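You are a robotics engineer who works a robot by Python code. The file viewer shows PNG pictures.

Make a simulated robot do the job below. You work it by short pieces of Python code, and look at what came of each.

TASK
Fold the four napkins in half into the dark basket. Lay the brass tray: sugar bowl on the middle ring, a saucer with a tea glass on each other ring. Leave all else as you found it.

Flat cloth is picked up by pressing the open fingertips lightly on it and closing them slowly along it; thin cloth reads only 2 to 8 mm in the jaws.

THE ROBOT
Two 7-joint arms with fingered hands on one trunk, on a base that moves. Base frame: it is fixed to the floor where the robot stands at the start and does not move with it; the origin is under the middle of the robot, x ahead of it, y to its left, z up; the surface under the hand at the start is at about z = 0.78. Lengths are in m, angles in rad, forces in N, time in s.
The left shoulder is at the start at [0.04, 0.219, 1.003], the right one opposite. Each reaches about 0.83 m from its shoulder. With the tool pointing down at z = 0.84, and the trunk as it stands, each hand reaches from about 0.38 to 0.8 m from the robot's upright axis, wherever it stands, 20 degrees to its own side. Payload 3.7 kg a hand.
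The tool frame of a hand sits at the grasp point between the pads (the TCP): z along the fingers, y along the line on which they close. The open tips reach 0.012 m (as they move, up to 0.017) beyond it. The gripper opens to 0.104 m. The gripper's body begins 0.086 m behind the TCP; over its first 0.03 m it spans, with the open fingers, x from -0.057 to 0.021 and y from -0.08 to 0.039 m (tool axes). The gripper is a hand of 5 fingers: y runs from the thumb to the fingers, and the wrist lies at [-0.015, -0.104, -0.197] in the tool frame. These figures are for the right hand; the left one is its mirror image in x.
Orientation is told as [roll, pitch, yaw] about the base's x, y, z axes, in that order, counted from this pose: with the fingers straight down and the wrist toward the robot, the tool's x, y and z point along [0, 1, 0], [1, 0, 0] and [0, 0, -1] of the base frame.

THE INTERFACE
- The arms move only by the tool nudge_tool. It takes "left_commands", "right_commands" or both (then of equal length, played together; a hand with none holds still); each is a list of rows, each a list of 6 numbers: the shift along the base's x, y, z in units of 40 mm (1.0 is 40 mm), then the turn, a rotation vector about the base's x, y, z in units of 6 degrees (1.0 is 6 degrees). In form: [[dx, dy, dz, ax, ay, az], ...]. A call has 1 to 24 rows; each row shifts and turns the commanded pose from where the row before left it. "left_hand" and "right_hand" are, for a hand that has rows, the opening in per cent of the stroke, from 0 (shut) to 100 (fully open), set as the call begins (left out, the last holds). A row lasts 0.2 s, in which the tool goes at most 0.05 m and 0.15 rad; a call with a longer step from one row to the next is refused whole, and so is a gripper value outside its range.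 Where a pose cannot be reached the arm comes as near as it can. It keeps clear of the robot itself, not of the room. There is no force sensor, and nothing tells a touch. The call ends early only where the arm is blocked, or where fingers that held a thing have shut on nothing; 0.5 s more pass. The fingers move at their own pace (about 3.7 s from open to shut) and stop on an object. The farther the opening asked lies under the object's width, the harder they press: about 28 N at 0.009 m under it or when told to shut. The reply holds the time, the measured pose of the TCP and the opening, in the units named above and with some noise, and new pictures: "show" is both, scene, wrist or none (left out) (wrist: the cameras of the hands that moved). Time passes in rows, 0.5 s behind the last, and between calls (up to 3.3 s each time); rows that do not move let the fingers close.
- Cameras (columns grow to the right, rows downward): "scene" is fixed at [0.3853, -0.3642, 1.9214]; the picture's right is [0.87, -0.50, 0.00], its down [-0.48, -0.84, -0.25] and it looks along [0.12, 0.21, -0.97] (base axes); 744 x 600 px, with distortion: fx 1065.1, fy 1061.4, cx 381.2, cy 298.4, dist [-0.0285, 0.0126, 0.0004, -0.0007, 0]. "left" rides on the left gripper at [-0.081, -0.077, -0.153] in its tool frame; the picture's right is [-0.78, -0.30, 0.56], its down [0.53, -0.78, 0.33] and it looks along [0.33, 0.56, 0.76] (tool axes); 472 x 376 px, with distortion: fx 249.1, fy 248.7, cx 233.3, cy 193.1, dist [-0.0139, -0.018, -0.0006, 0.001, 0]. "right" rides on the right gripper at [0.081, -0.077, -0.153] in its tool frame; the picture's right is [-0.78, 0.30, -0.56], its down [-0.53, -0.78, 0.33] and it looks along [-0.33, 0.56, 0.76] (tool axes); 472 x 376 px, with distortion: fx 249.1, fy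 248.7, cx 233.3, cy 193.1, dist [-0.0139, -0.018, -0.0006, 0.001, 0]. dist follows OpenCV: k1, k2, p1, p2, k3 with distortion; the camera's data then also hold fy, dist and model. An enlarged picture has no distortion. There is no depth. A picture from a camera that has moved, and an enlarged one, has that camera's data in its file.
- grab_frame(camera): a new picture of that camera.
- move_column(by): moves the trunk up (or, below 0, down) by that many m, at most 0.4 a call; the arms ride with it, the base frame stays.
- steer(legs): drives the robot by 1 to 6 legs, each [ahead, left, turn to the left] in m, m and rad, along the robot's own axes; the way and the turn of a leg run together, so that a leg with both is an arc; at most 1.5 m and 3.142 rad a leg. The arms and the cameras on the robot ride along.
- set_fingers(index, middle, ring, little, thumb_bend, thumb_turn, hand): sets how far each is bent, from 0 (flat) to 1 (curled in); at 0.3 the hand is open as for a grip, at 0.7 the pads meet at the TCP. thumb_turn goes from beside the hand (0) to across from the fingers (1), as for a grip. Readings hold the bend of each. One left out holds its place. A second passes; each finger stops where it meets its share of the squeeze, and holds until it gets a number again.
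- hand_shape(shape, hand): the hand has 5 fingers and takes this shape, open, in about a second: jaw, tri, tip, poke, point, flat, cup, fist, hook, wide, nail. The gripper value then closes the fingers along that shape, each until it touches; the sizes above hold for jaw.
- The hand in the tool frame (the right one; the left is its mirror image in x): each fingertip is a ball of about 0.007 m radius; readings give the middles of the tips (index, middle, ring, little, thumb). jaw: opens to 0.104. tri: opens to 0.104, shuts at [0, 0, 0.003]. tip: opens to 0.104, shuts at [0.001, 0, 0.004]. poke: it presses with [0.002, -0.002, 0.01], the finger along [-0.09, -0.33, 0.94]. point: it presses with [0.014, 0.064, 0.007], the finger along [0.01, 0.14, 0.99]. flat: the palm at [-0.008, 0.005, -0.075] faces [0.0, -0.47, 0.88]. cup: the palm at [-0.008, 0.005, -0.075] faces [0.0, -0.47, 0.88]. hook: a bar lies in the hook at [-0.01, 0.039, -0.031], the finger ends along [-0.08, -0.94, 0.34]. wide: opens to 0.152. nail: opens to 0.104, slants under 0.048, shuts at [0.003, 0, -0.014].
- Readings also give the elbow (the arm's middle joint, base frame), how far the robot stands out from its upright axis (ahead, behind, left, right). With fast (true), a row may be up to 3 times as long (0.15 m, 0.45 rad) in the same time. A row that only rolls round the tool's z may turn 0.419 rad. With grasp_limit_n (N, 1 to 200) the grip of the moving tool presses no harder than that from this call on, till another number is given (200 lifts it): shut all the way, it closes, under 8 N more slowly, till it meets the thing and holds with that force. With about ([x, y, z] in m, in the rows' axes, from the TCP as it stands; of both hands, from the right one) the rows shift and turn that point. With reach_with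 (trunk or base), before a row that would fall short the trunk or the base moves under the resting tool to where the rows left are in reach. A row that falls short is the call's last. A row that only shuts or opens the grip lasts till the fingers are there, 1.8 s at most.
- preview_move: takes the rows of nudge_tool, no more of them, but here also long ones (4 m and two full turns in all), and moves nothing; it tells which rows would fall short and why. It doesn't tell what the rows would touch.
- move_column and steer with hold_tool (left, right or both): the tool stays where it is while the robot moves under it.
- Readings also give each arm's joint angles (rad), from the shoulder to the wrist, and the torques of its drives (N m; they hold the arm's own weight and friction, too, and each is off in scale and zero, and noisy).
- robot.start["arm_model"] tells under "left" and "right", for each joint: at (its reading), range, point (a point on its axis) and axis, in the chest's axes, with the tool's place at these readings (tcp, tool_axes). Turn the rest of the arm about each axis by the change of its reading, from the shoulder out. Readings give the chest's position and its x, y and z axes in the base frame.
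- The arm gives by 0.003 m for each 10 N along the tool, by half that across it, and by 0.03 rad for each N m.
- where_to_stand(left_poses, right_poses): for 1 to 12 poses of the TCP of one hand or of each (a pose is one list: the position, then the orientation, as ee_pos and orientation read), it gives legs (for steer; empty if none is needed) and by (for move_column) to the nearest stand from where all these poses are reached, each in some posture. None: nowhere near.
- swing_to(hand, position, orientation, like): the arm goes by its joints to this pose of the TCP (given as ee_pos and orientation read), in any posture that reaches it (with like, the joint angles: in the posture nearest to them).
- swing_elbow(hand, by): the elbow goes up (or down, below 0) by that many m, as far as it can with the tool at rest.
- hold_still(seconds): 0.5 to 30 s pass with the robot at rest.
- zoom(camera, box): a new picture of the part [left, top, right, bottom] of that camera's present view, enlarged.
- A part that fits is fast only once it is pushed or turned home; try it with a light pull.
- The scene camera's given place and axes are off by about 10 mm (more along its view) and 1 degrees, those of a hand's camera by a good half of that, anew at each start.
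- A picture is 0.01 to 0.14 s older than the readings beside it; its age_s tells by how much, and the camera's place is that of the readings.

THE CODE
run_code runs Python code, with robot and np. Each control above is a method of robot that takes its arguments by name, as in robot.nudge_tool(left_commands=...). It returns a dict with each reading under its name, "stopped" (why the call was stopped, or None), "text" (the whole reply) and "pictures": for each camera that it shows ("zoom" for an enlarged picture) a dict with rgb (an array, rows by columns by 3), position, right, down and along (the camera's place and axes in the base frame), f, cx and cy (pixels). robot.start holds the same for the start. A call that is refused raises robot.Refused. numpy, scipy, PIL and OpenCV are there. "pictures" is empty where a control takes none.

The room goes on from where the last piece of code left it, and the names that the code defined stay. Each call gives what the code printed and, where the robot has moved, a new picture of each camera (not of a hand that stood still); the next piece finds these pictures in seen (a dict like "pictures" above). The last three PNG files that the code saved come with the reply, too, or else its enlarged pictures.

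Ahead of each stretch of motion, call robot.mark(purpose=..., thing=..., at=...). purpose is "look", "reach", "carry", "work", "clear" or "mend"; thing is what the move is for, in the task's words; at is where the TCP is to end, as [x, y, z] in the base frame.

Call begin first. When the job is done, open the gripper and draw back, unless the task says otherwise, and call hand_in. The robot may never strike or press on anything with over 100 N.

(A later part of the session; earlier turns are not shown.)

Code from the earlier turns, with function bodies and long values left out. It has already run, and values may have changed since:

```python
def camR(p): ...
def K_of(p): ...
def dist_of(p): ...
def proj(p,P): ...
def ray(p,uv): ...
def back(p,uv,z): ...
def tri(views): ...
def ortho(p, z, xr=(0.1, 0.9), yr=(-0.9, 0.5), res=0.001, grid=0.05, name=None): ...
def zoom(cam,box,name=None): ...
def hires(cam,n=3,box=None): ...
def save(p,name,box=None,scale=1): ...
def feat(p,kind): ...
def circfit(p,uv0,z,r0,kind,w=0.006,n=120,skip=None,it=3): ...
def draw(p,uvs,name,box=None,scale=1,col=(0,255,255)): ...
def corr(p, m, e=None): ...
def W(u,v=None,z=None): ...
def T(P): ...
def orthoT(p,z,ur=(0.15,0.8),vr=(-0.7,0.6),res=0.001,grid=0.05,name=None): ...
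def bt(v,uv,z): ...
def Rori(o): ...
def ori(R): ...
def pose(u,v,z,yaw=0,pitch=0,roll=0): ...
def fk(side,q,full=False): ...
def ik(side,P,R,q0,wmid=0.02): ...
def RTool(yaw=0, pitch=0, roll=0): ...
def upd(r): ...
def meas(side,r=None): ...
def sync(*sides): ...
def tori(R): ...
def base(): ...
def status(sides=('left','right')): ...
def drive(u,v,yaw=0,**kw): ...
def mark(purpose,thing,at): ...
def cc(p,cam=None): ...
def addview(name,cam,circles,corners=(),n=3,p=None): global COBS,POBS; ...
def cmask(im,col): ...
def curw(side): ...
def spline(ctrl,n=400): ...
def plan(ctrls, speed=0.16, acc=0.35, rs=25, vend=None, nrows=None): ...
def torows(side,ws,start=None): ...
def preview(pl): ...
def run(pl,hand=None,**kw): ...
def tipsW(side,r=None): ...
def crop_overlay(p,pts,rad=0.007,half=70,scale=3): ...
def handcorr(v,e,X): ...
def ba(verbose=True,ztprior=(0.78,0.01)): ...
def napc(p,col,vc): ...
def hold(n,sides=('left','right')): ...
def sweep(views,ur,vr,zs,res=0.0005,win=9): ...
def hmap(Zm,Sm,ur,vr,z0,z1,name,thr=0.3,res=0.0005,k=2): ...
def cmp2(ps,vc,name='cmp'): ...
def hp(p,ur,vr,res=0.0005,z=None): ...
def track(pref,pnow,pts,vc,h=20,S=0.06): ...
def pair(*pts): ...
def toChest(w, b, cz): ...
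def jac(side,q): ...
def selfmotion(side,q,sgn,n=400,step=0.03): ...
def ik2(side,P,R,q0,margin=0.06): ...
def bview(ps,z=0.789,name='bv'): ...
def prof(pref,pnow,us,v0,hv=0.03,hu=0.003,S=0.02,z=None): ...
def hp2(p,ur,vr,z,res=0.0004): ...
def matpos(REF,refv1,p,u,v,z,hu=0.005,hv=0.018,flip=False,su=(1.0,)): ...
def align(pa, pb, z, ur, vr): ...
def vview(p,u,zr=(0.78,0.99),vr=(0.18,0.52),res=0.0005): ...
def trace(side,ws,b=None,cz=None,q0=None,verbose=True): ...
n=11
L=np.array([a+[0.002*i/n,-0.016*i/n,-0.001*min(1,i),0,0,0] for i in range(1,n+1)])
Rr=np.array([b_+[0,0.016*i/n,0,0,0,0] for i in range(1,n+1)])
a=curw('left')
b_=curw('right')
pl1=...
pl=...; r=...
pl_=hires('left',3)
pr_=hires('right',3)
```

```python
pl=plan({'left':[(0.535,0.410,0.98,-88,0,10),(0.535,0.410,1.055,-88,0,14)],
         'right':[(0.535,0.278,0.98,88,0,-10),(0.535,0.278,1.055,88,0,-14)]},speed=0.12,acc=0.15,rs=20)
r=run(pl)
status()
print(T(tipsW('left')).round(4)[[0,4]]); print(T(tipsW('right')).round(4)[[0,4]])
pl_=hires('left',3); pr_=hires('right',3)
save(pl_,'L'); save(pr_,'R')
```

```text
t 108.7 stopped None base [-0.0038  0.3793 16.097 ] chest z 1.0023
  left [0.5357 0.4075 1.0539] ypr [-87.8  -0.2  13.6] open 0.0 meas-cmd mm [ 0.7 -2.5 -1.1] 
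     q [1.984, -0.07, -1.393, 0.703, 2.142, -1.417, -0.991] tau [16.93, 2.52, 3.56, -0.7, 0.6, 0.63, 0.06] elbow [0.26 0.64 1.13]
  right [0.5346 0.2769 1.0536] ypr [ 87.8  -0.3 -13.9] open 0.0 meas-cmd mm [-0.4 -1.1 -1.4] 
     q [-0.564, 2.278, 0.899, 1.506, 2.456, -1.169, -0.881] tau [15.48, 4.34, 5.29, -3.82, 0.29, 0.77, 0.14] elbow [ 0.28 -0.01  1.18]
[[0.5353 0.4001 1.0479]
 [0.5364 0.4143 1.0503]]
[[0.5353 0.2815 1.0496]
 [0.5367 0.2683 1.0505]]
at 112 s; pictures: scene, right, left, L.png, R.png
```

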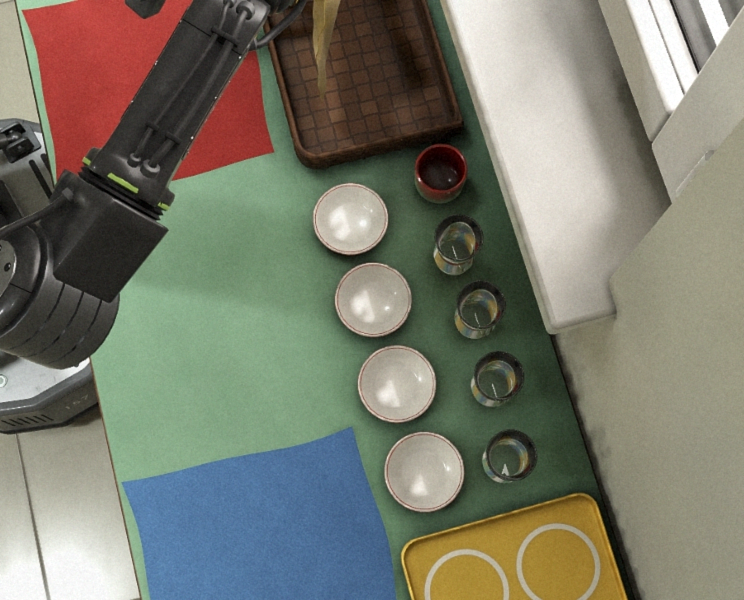

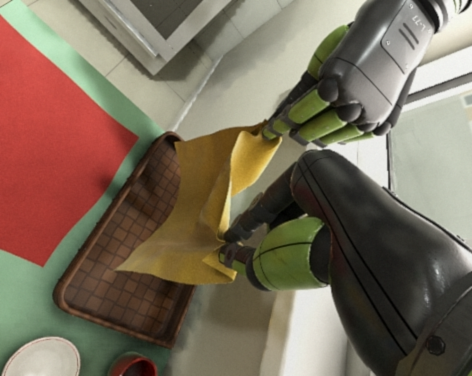

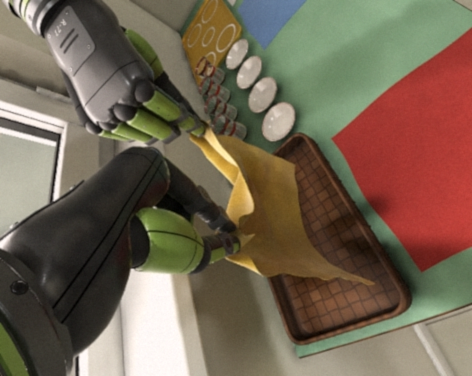

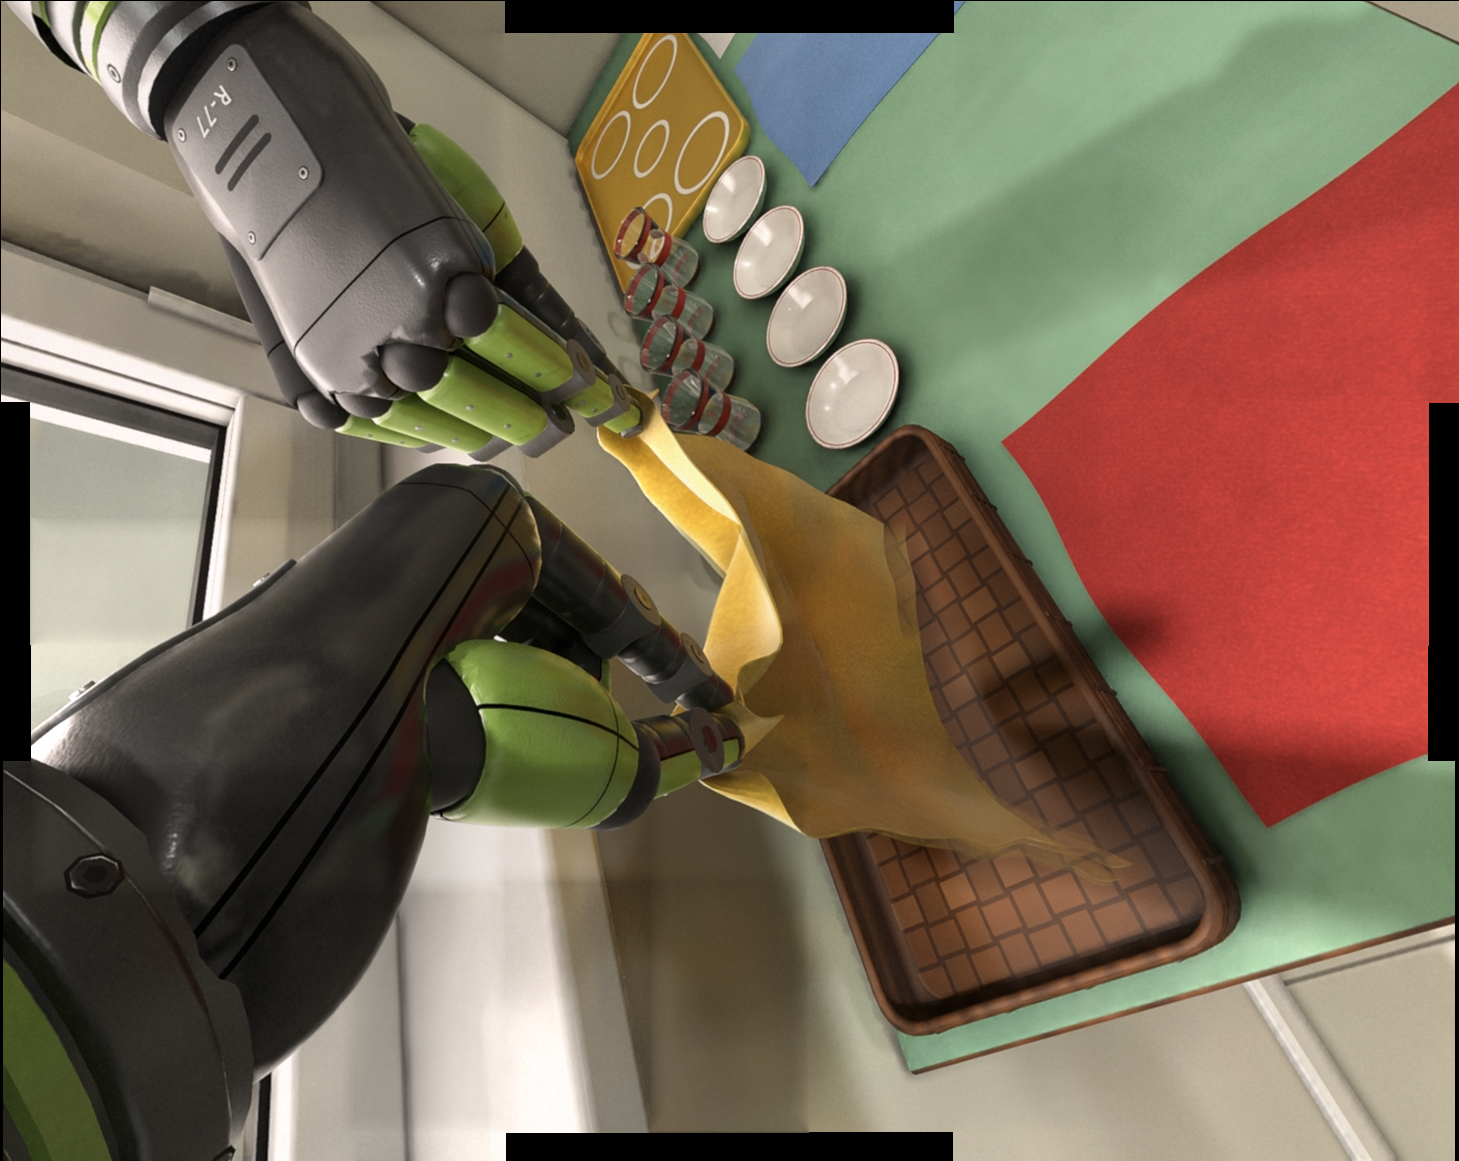

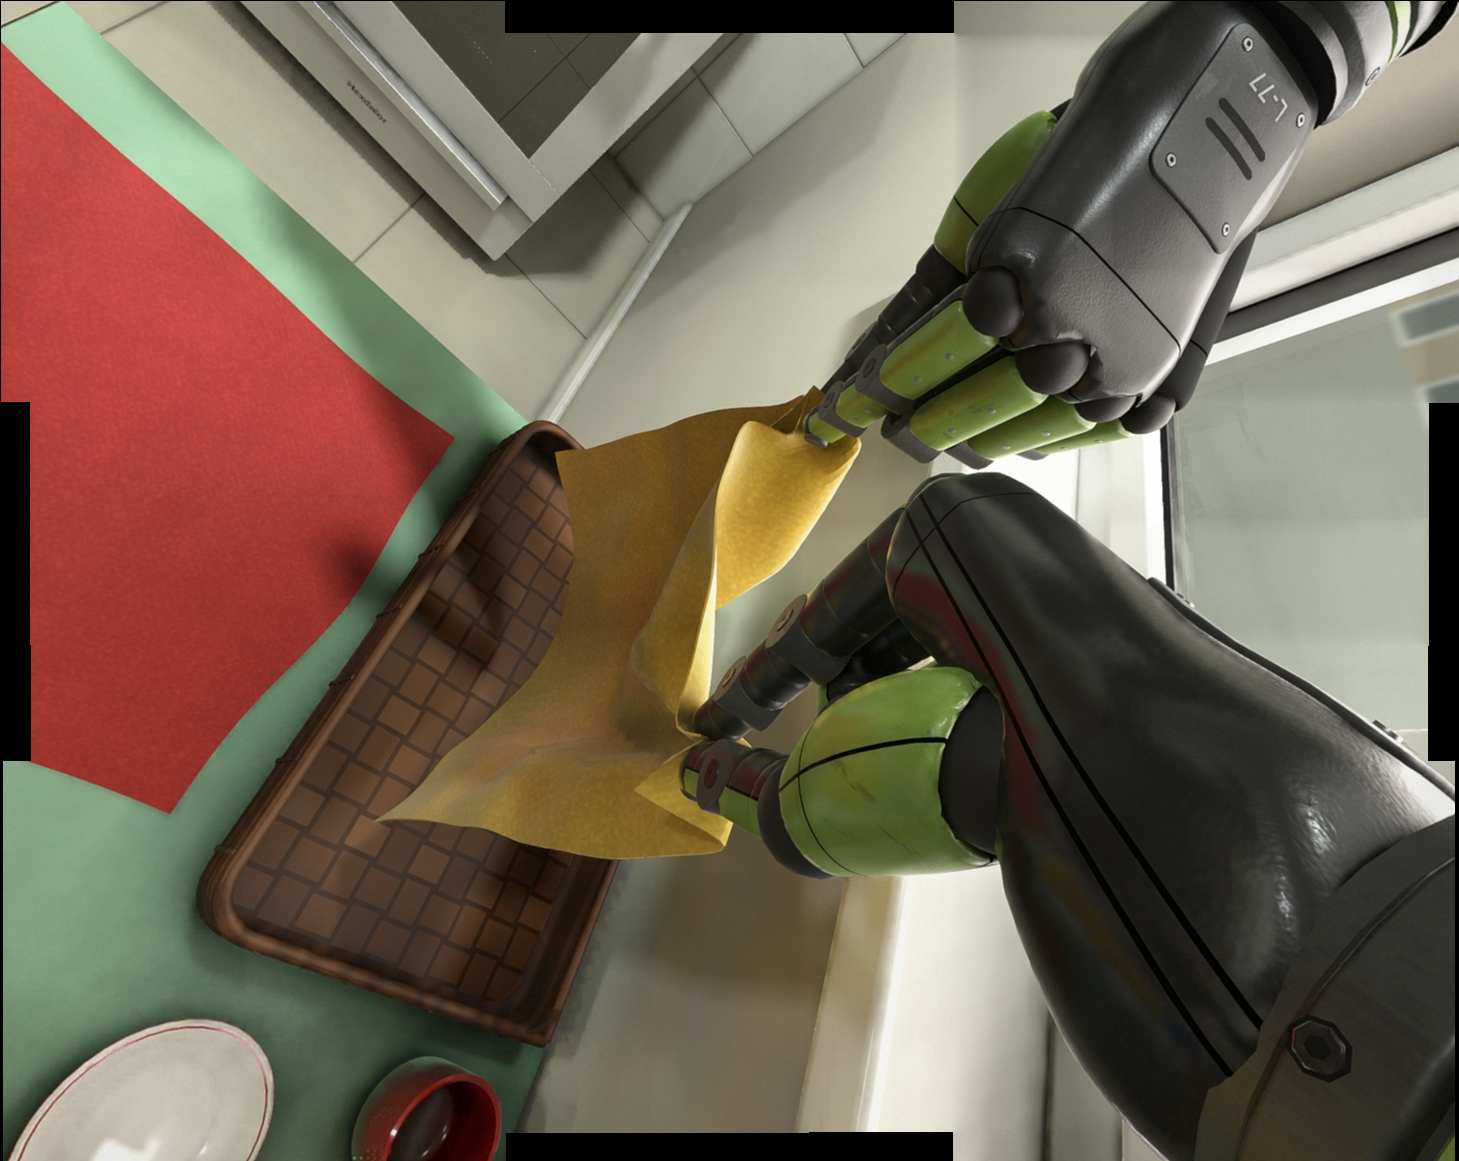

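```python
pl_=hires('left',3); pr_=hires('right',3)
save(pl_,'L')
print(T(tri([(cc(pl_),(1130,865)),(cc(pr_),(556,452))])[0]) if False else '')
```

```text
at 112 s; pictures: L.png
```

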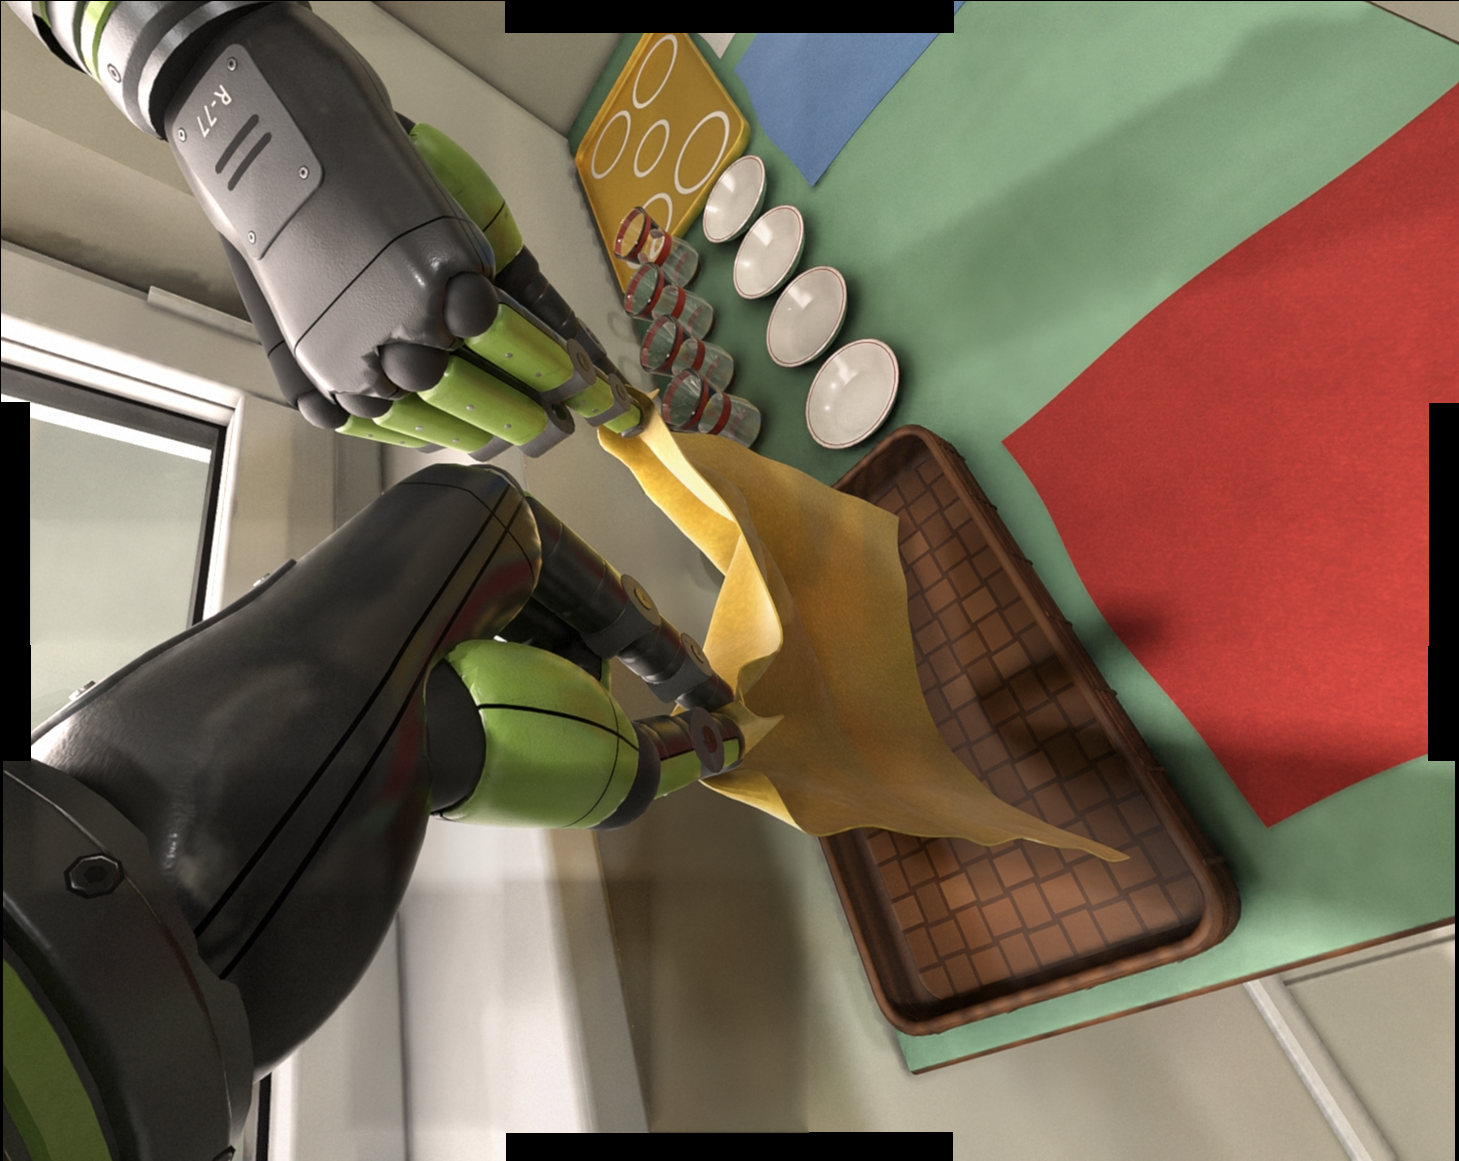

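```python
for a,b in [((1130,857),(556,452)),((898,517),(374,821)),((783,718),(812,386)),((658,390),(634,790))]:
    X,res=tri([(cc(pl_),a),(cc(pr_),b)]); print(T(X).round(4),np.round(res,4))
# bottom edge by epipolar matching
eL=np.array([(1130,857),(1080,838),(1020,810),(980,782),(945,745),(922,700),(910,640),(905,580),(898,517)],float)
eR=np.array([(556,452),(567,510),(571,560),(560,630),(535,675),(490,715),(450,752),(410,790),(374,821)],float)
tt=np.linspace(0,len(eR)-1,200); eRd=np.c_[np.interp(tt,range(len(eR)),eR[:,0]),np.interp(tt,range(len(eR)),eR[:,1])]
for a in eL:
    c=[tri([(cc(pl_),a),(cc(pr_),b)]) for b in eRd]; k=np.argmin([x[1][0] for x in c]); print(a,T(c[k][0]).round(3),round(c[k][1][0],4))
```

```text
[0.5227 0.4669 0.8494] [0.0031 0.0031]
[0.5447 0.2509 0.8292] [0.0027 0.0027]
[0.5244 0.4167 1.0442] [0.0062 0.0062]
[0.5313 0.2608 1.0282] [0.0012 0.0012]
[1130.  857.] [0.523 0.467 0.849] 0.0031
[1080.  838.] [0.532 0.454 0.855] 0.0002
[1020.  810.] [0.712 0.371 0.468] 0.0001
[980. 782.] [0.65  0.372 0.659] 0.0001
[945. 745.] [0.566 0.393 0.861] 0.0
[922. 700.] [0.554 0.377 0.888] 0.0
[910. 640.] [0.525 0.37  0.933] 0.0
[905. 580.] [0.565 0.278 0.809] 0.0001
[898. 517.] [0.483 0.357 0.988] 0.0001
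at 112 s; pictures: none, as the robot has not moved
```

```python
mark('mend','yellow napkin',(0.642,0.345,0.888))
def pr2(u,z,lean,vc=0.344,hs=0.066,dz=0.005,du=0,Y=88): return (u+du,vc+hs,z-dz,-Y,0,lean),(u-du,vc-hs,z+dz,Y,0,-lean)
def pairs(pts): return {'left':[p[0] for p in pts],'right':[p[1] for p in pts]}
pl=plan(pairs([pr2(0.519,1.04,15),pr2(0.519,1.012,17),pr2(0.58,0.948,26),pr2(0.642,0.888,32)]),speed=0.065,acc=0.1,rs=20)
r=preview(pl)
if 'every row is in reach' in r['text']:
    r=run(pl); status()
    pl_=hires('left',3); pr_=hires('right',3)
    save(pl_,'L'); save(pr_,'R'); bview([pl_,pr_],0.7875)
```

```text
preview rows 21 : every row is in reach
left fingertips at the last pose, as now bent (base frame): [[0.723, 0.227, 0.876], [0.701, 0.241, 0.936], [0.712, 0.241, 0.95], [0.719, 0.241, 0.961], [0.727, 0.239, 0.878]]
right fingertips at the last pose, as now bent (base frame): [[0.693, 0.111, 0.887], [0.668, 0.112, 0.945], [0.677, 0.107, 0.96], [0.683, 0.103, 0.971], [0.691, 0.099, 0.888]]
t 116.3 stopped None base [-0.0038  0.3793 16.097 ] chest z 1.002
  left [0.642  0.4076 0.8809] ypr [-88.1  -0.   31.4] open 0.0 meas-cmd mm [ 0.  -2.4 -2.1] 
     q [1.641, -0.073, -1.475, 0.75, 1.902, -0.927, -1.276] tau [19.58, 0.76, 4.2, 0.6, 0.41, 0.76, 0.09] elbow [0.29 0.64 1.03]
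  right [0.6414 0.2771 0.8914] ypr [ 87.8  -0.3 -31.8] open 0.0 meas-cmd mm [-0.6 -0.9 -1.6] 
     q [-0.904, 2.224, 0.817, 1.595, 2.157, -0.574, -1.077] tau [17.7, 3.44, 6.29, -2.5, 0.12, 0.85, 0.15] elbow [ 0.32 -0.01  1.12]
at 116 s; pictures: scene, right, left, L.png, R.png, bv.png
```

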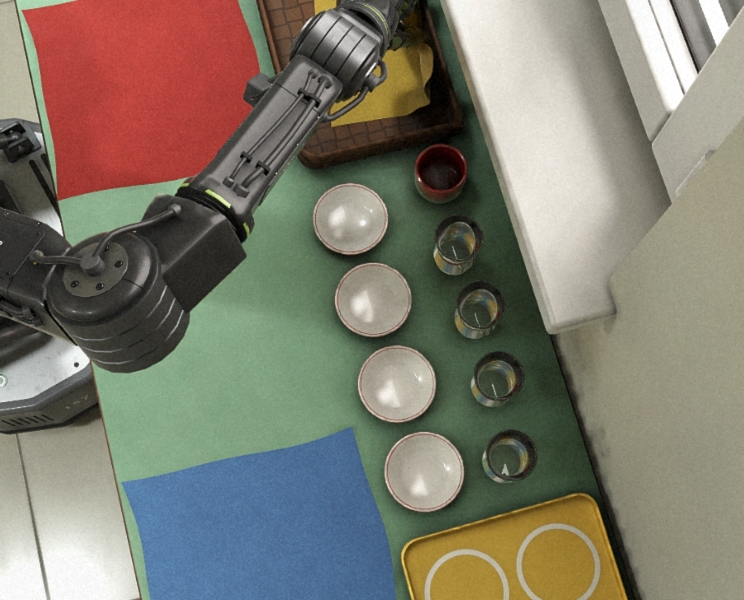

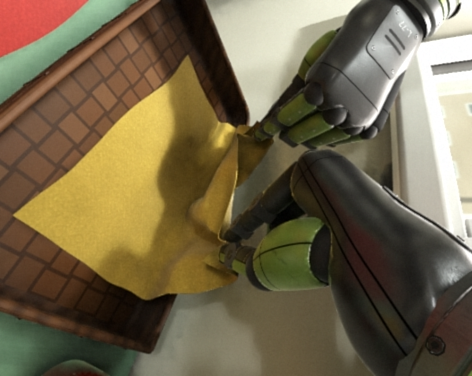

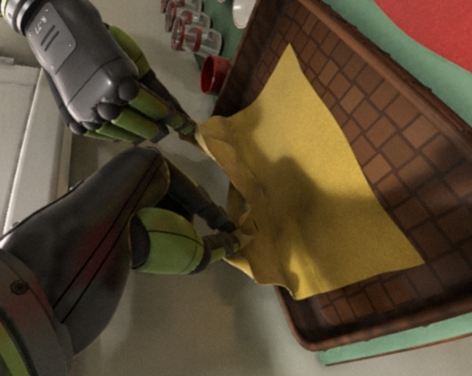

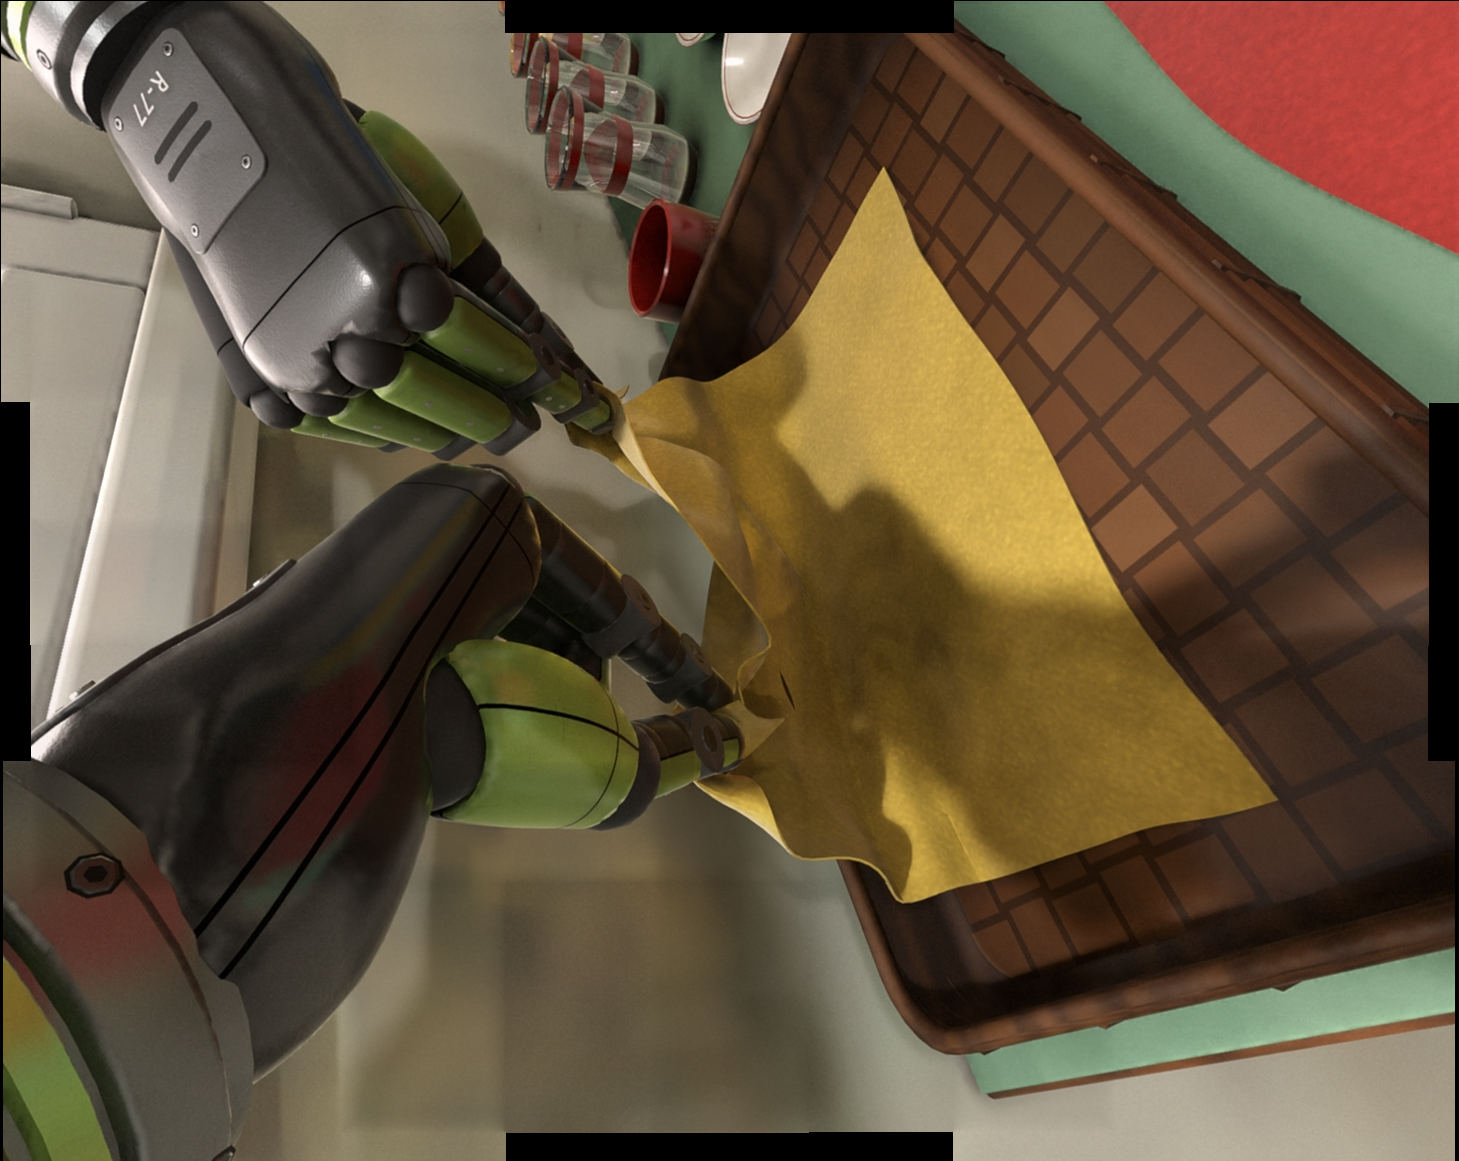

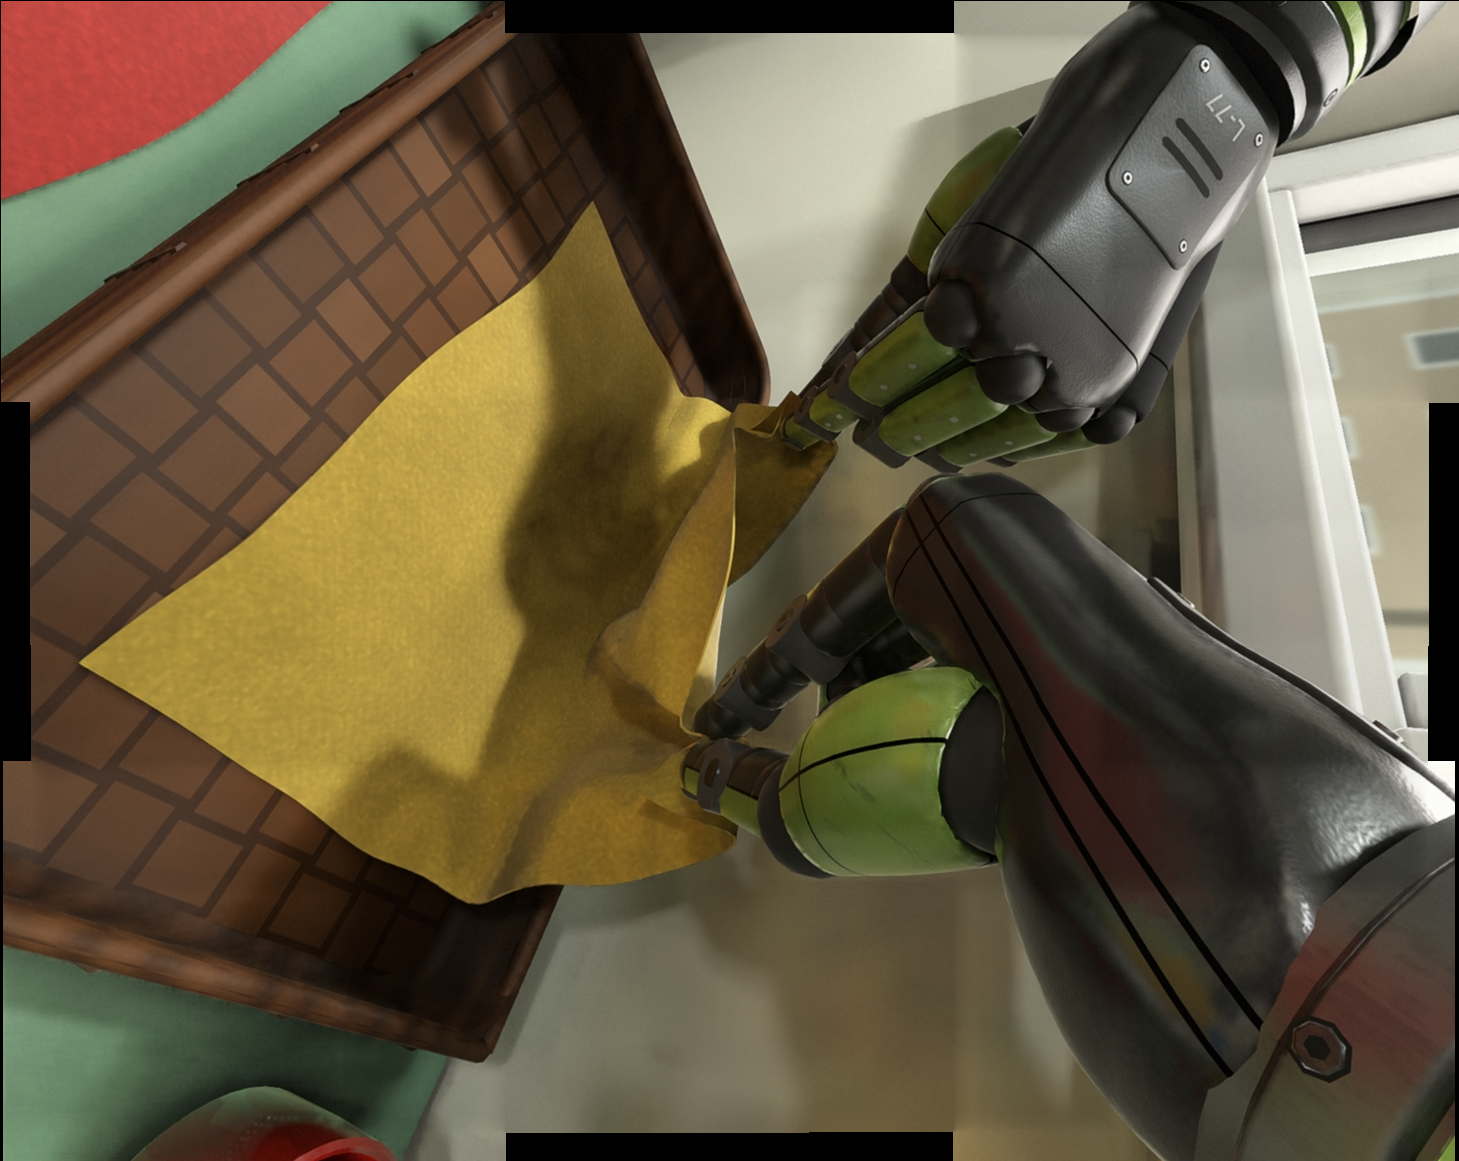

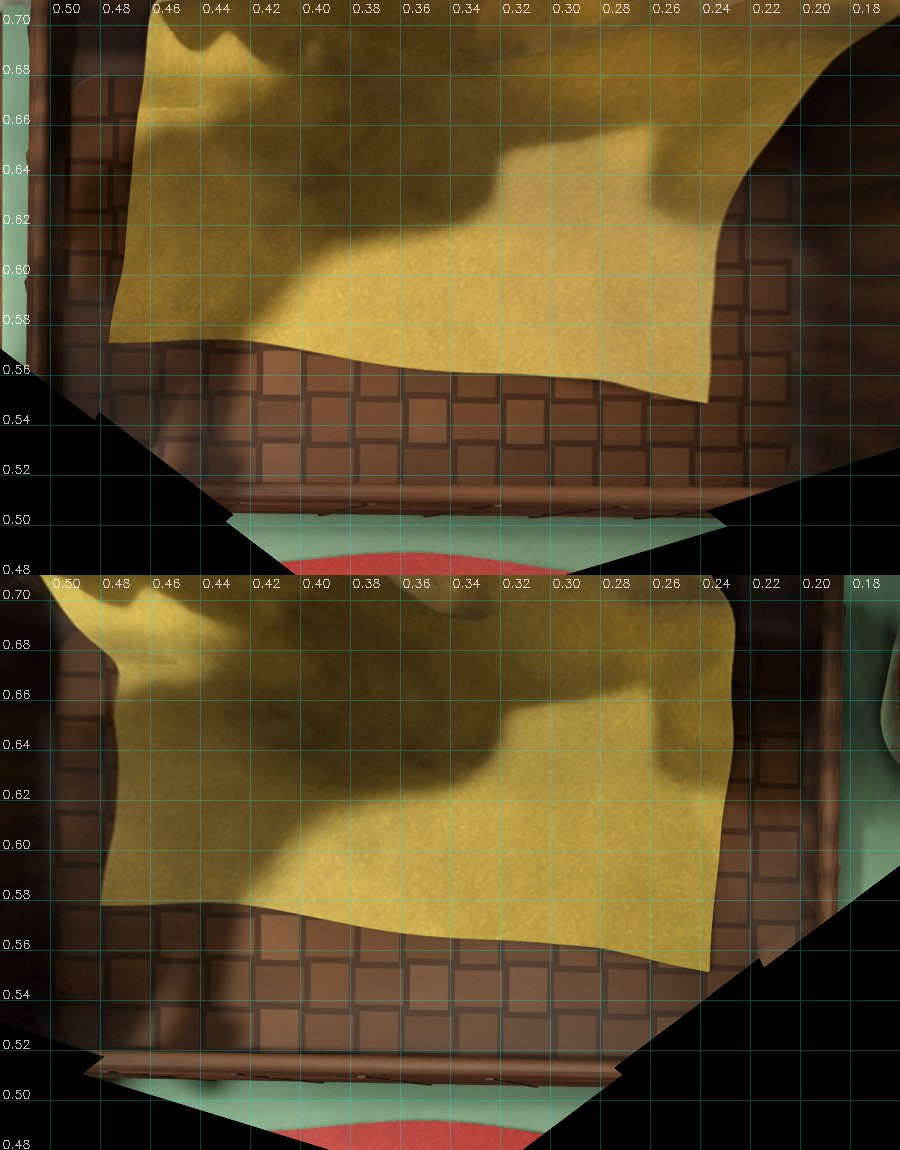

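```python
pl=plan(pairs([pr2(0.625,0.868,26,vc=0.349,dz=0.002,du=0.003),pr2(0.595,0.846,14,vc=0.355,dz=0,du=0.006),pr2(0.576,0.826,5,vc=0.357,dz=0,du=0.007,hs=0.0655)]),speed=0.06,acc=0.1,rs=20)
r=preview(pl)
if 'every row is in reach' in r['text']:
    r=run(pl); status()
    pl_=hires('left',3); pr_=hires('right',3)
    save(pl_,'L'); save(pr_,'R'); bview([pl_,pr_],0.7875)
```

```text
preview rows 12 : every row is in reach
left fingertips at the last pose, as now bent (base frame): [[0.667, 0.254, 0.819], [0.674, 0.262, 0.884], [0.69, 0.261, 0.891], [0.701, 0.26, 0.898], [0.671, 0.267, 0.82]]
right fingertips at the last pose, as now bent (base frame): [[0.624, 0.143, 0.82], [0.627, 0.136, 0.883], [0.641, 0.13, 0.892], [0.652, 0.124, 0.898], [0.622, 0.13, 0.821]]
t 119.4 stopped None base [-0.0038  0.3793 16.097 ] chest z 1.002
  left [0.5844 0.4203 0.8245] ypr [-88.2  -0.3   4.9] open 0.0 meas-cmd mm [ 1.4 -2.2 -1.5] 
     q [1.585, -0.243, -1.419, 0.333, 2.026, -1.36, -1.319] tau [19.54, -0.41, 1.78, 0.96, 0.82, 0.21, 0.04] elbow [0.29 0.59 1.01]
  right [0.5686 0.2908 0.8245] ypr [87.8 -0.4 -4.6] open 0.0 meas-cmd mm [-0.4 -0.7 -1.5] 
     q [-1.063, 2.26, 0.873, 1.529, 2.421, -0.841, -1.051] tau [18.9, 2.93, 6.21, -2.02, 0.47, 0.51, 0.07] elbow [0.34 0.01 1.1 ]
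at 119 s; pictures: scene, right, left, L.png, R.png, bv.png
```

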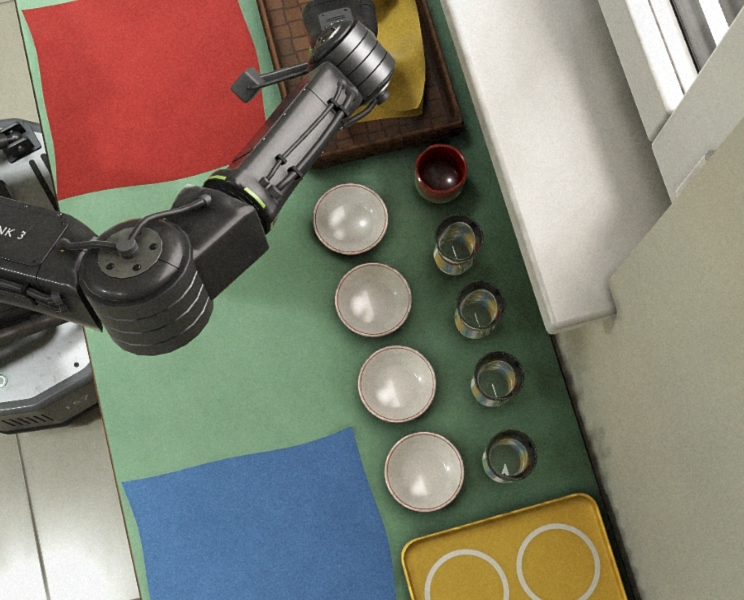

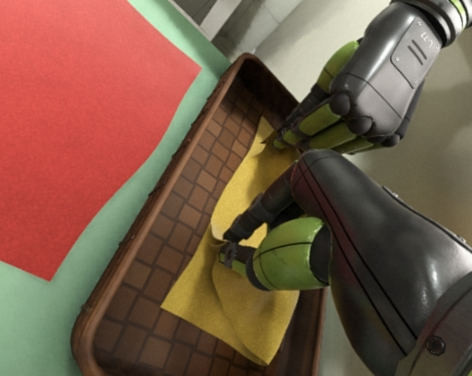

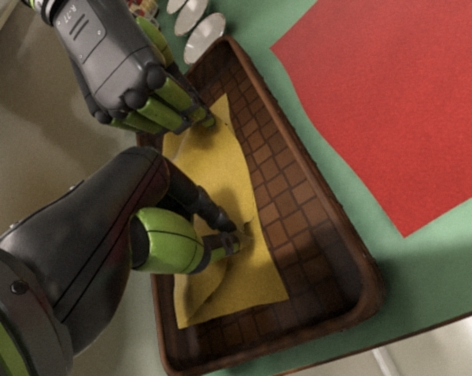

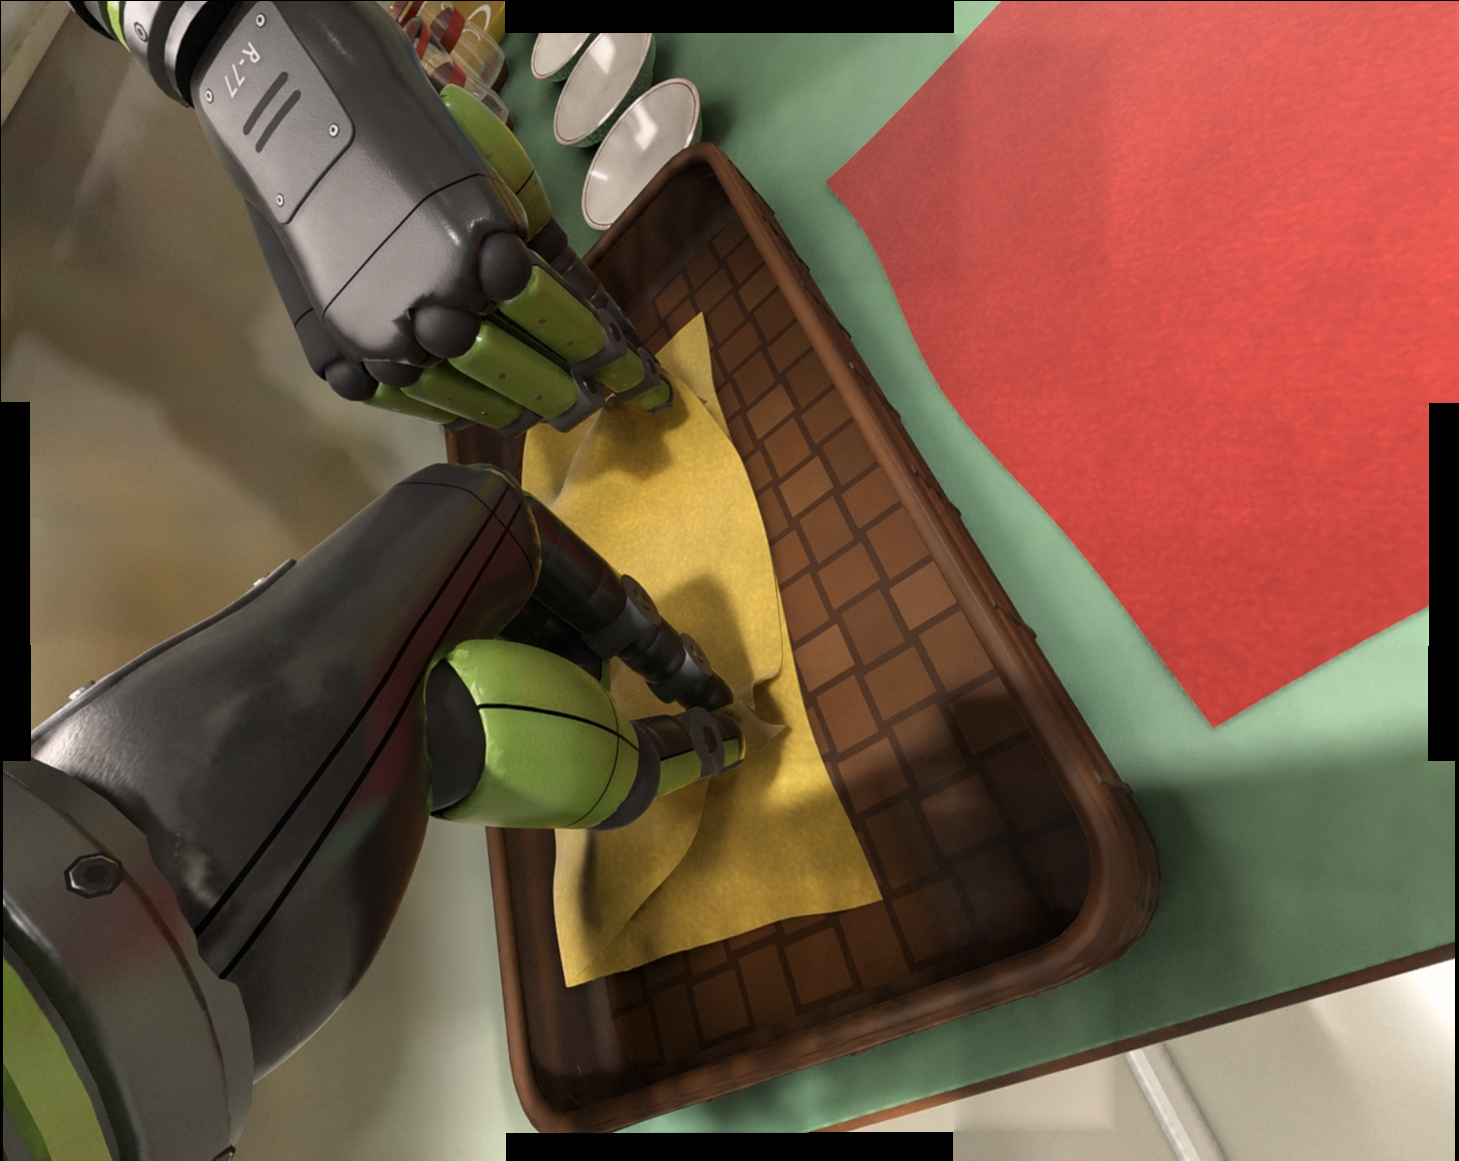

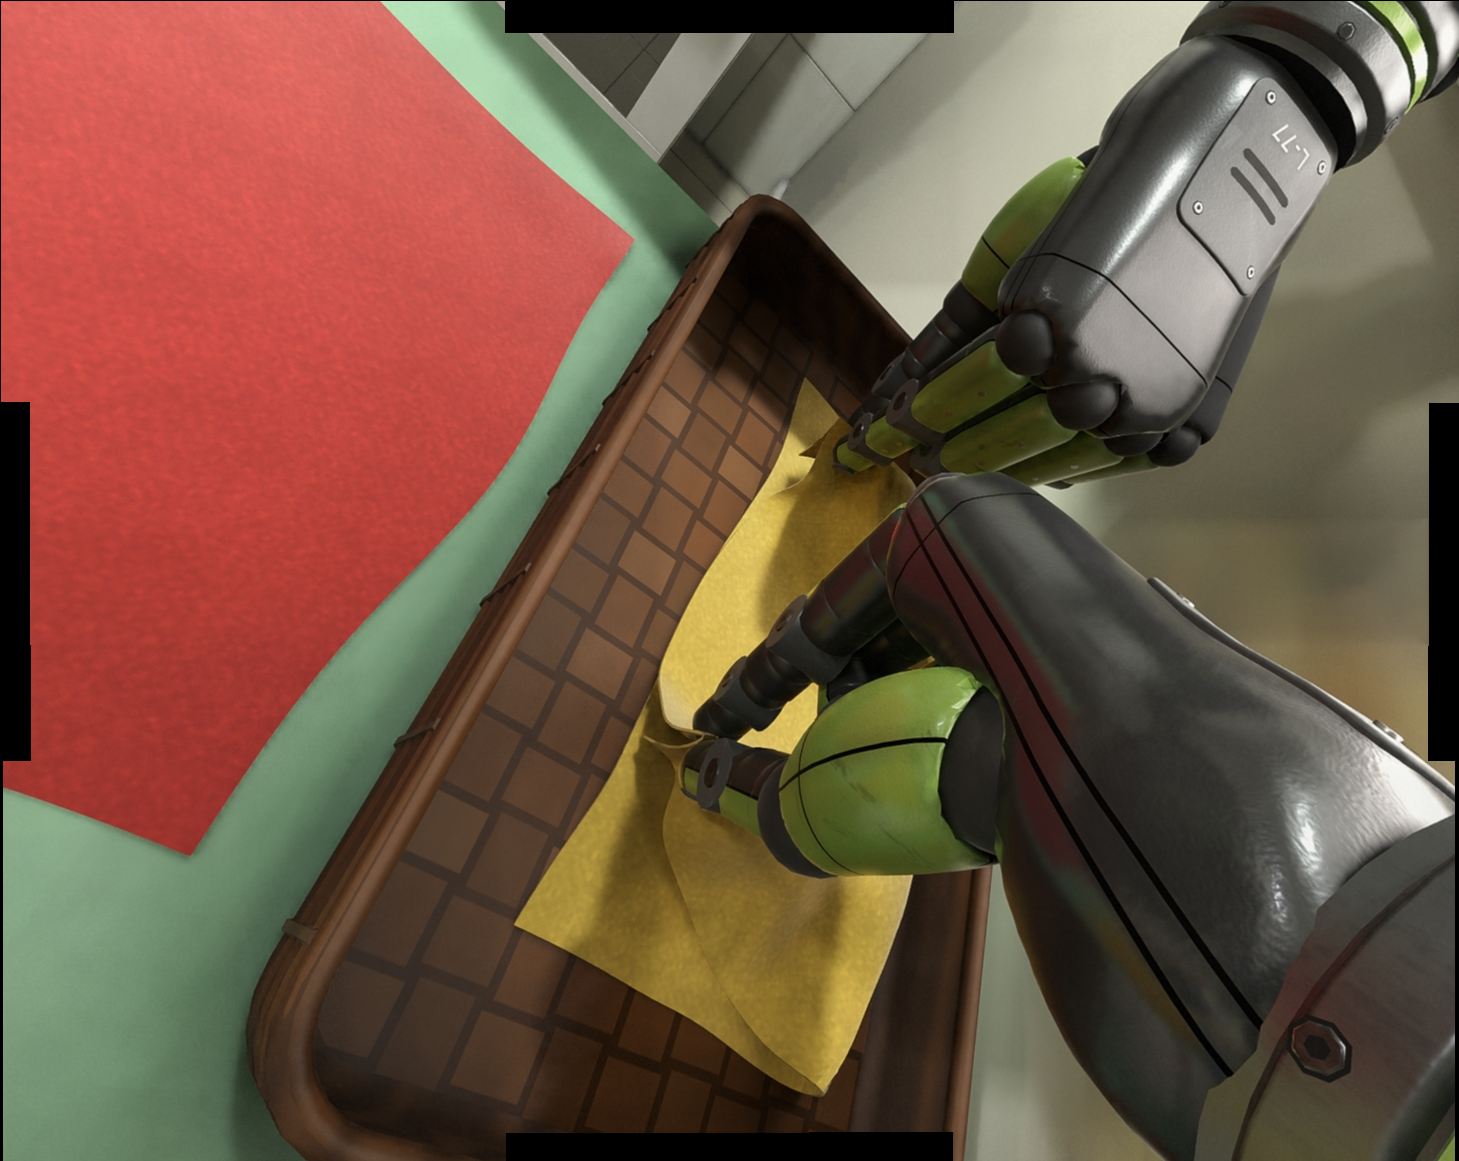

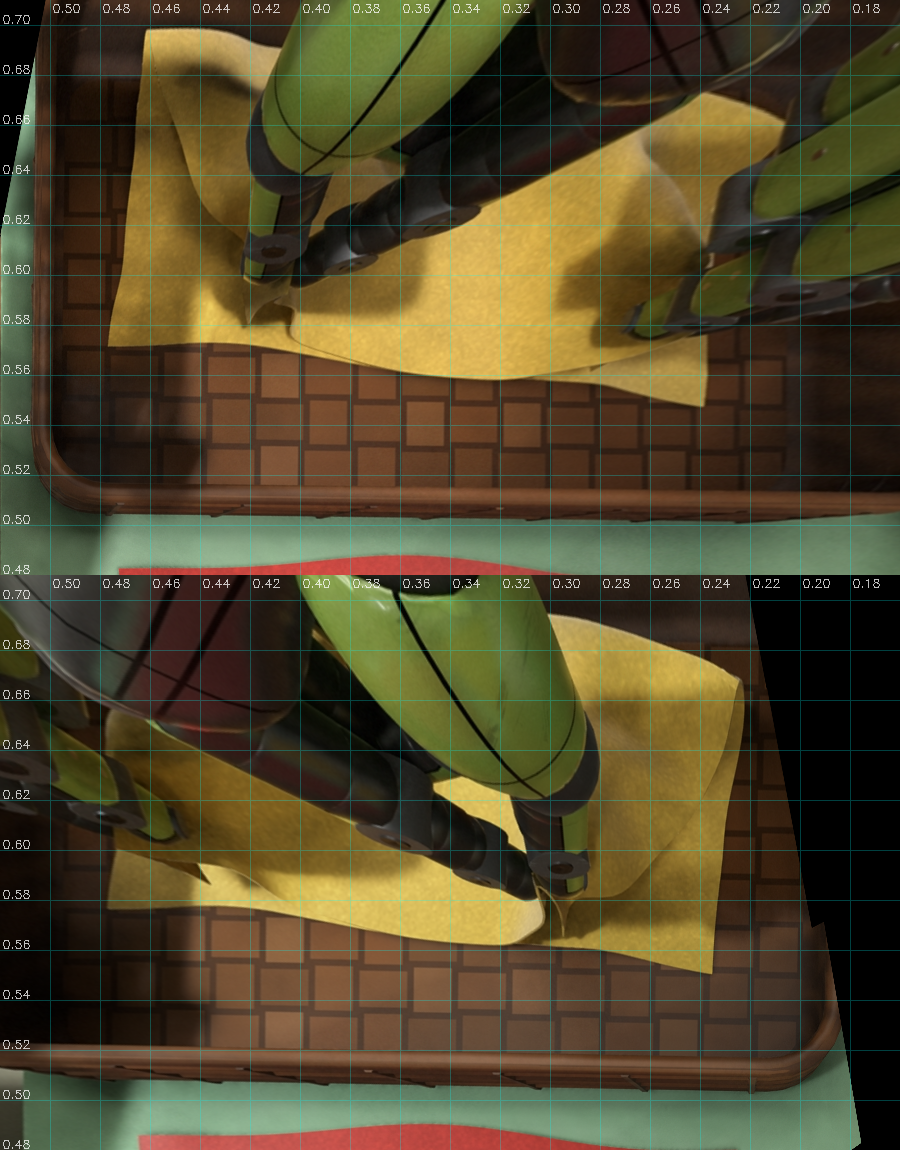

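```python
pl=plan({'left':[(0.587,0.4225,0.812,-86,0,8),(0.587,0.4225,0.799,-86,0,8)],'right':[(0.574,0.2915,0.812,88,0,-5),(0.574,0.2915,0.800,88,0,-5)]},speed=0.04,acc=0.1,rs=20)
pl2={'left':np.array([[0.587-0.033*x,0.4225-0.006*x,0.799,-86,0,8] for x in (0.08,0.24,0.42,0.6,0.78,0.93,1)]),'right':np.array([[0.574-0.021*x,0.2915-0.007*x,0.800,88,0,-5] for x in (0.08,0.24,0.42,0.6,0.78,0.93,1)])}
plx={s:np.vstack([pl[s],pl[s][-1:],pl2[s]]) for s in pl}
r=preview(plx)
if 'every row is in reach' in r['text']:
    r=run(plx); status()
    pl_=hires('left',3); pr_=hires('right',3)
    bview([pl_,pr_],0.7875)
```

```text
preview rows 14 : every row is in reach
left fingertips at the last pose, as now bent (base frame): [[0.638, 0.255, 0.792], [0.642, 0.264, 0.857], [0.657, 0.264, 0.865], [0.668, 0.263, 0.873], [0.642, 0.268, 0.793]]
right fingertips at the last pose, as now bent (base frame): [[0.607, 0.141, 0.794], [0.61, 0.133, 0.857], [0.624, 0.127, 0.866], [0.634, 0.121, 0.872], [0.605, 0.128, 0.794]]
t 122.7 stopped None base [-0.0038  0.3793 16.097 ] chest z 1.0017
  left [0.5538 0.4145 0.7983] ypr [-86.2  -0.    7.8] open 0.0 meas-cmd mm [-0.2 -2.  -0.7] 
     q [1.541, 0.014, -1.527, 0.911, 1.983, -1.1, -1.042] tau [16.8, -0.11, 3.45, 1.13, 0.43, 0.03, 0.12] elbow [0.28 0.67 0.99]
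  right [0.5533 0.2836 0.8   ] ypr [87.8 -0.3 -4.7] open 0.0 meas-cmd mm [ 0.3 -0.9  0. ] 
     q [-1.059, 2.222, 0.813, 1.607, 2.407, -0.764, -1.063] tau [16.51, 3.09, 4.5, -0.68, 0.32, 0.22, 0.13] elbow [ 0.34 -0.01  1.09]
at 123 s; pictures: scene, right, left, bv.png
```

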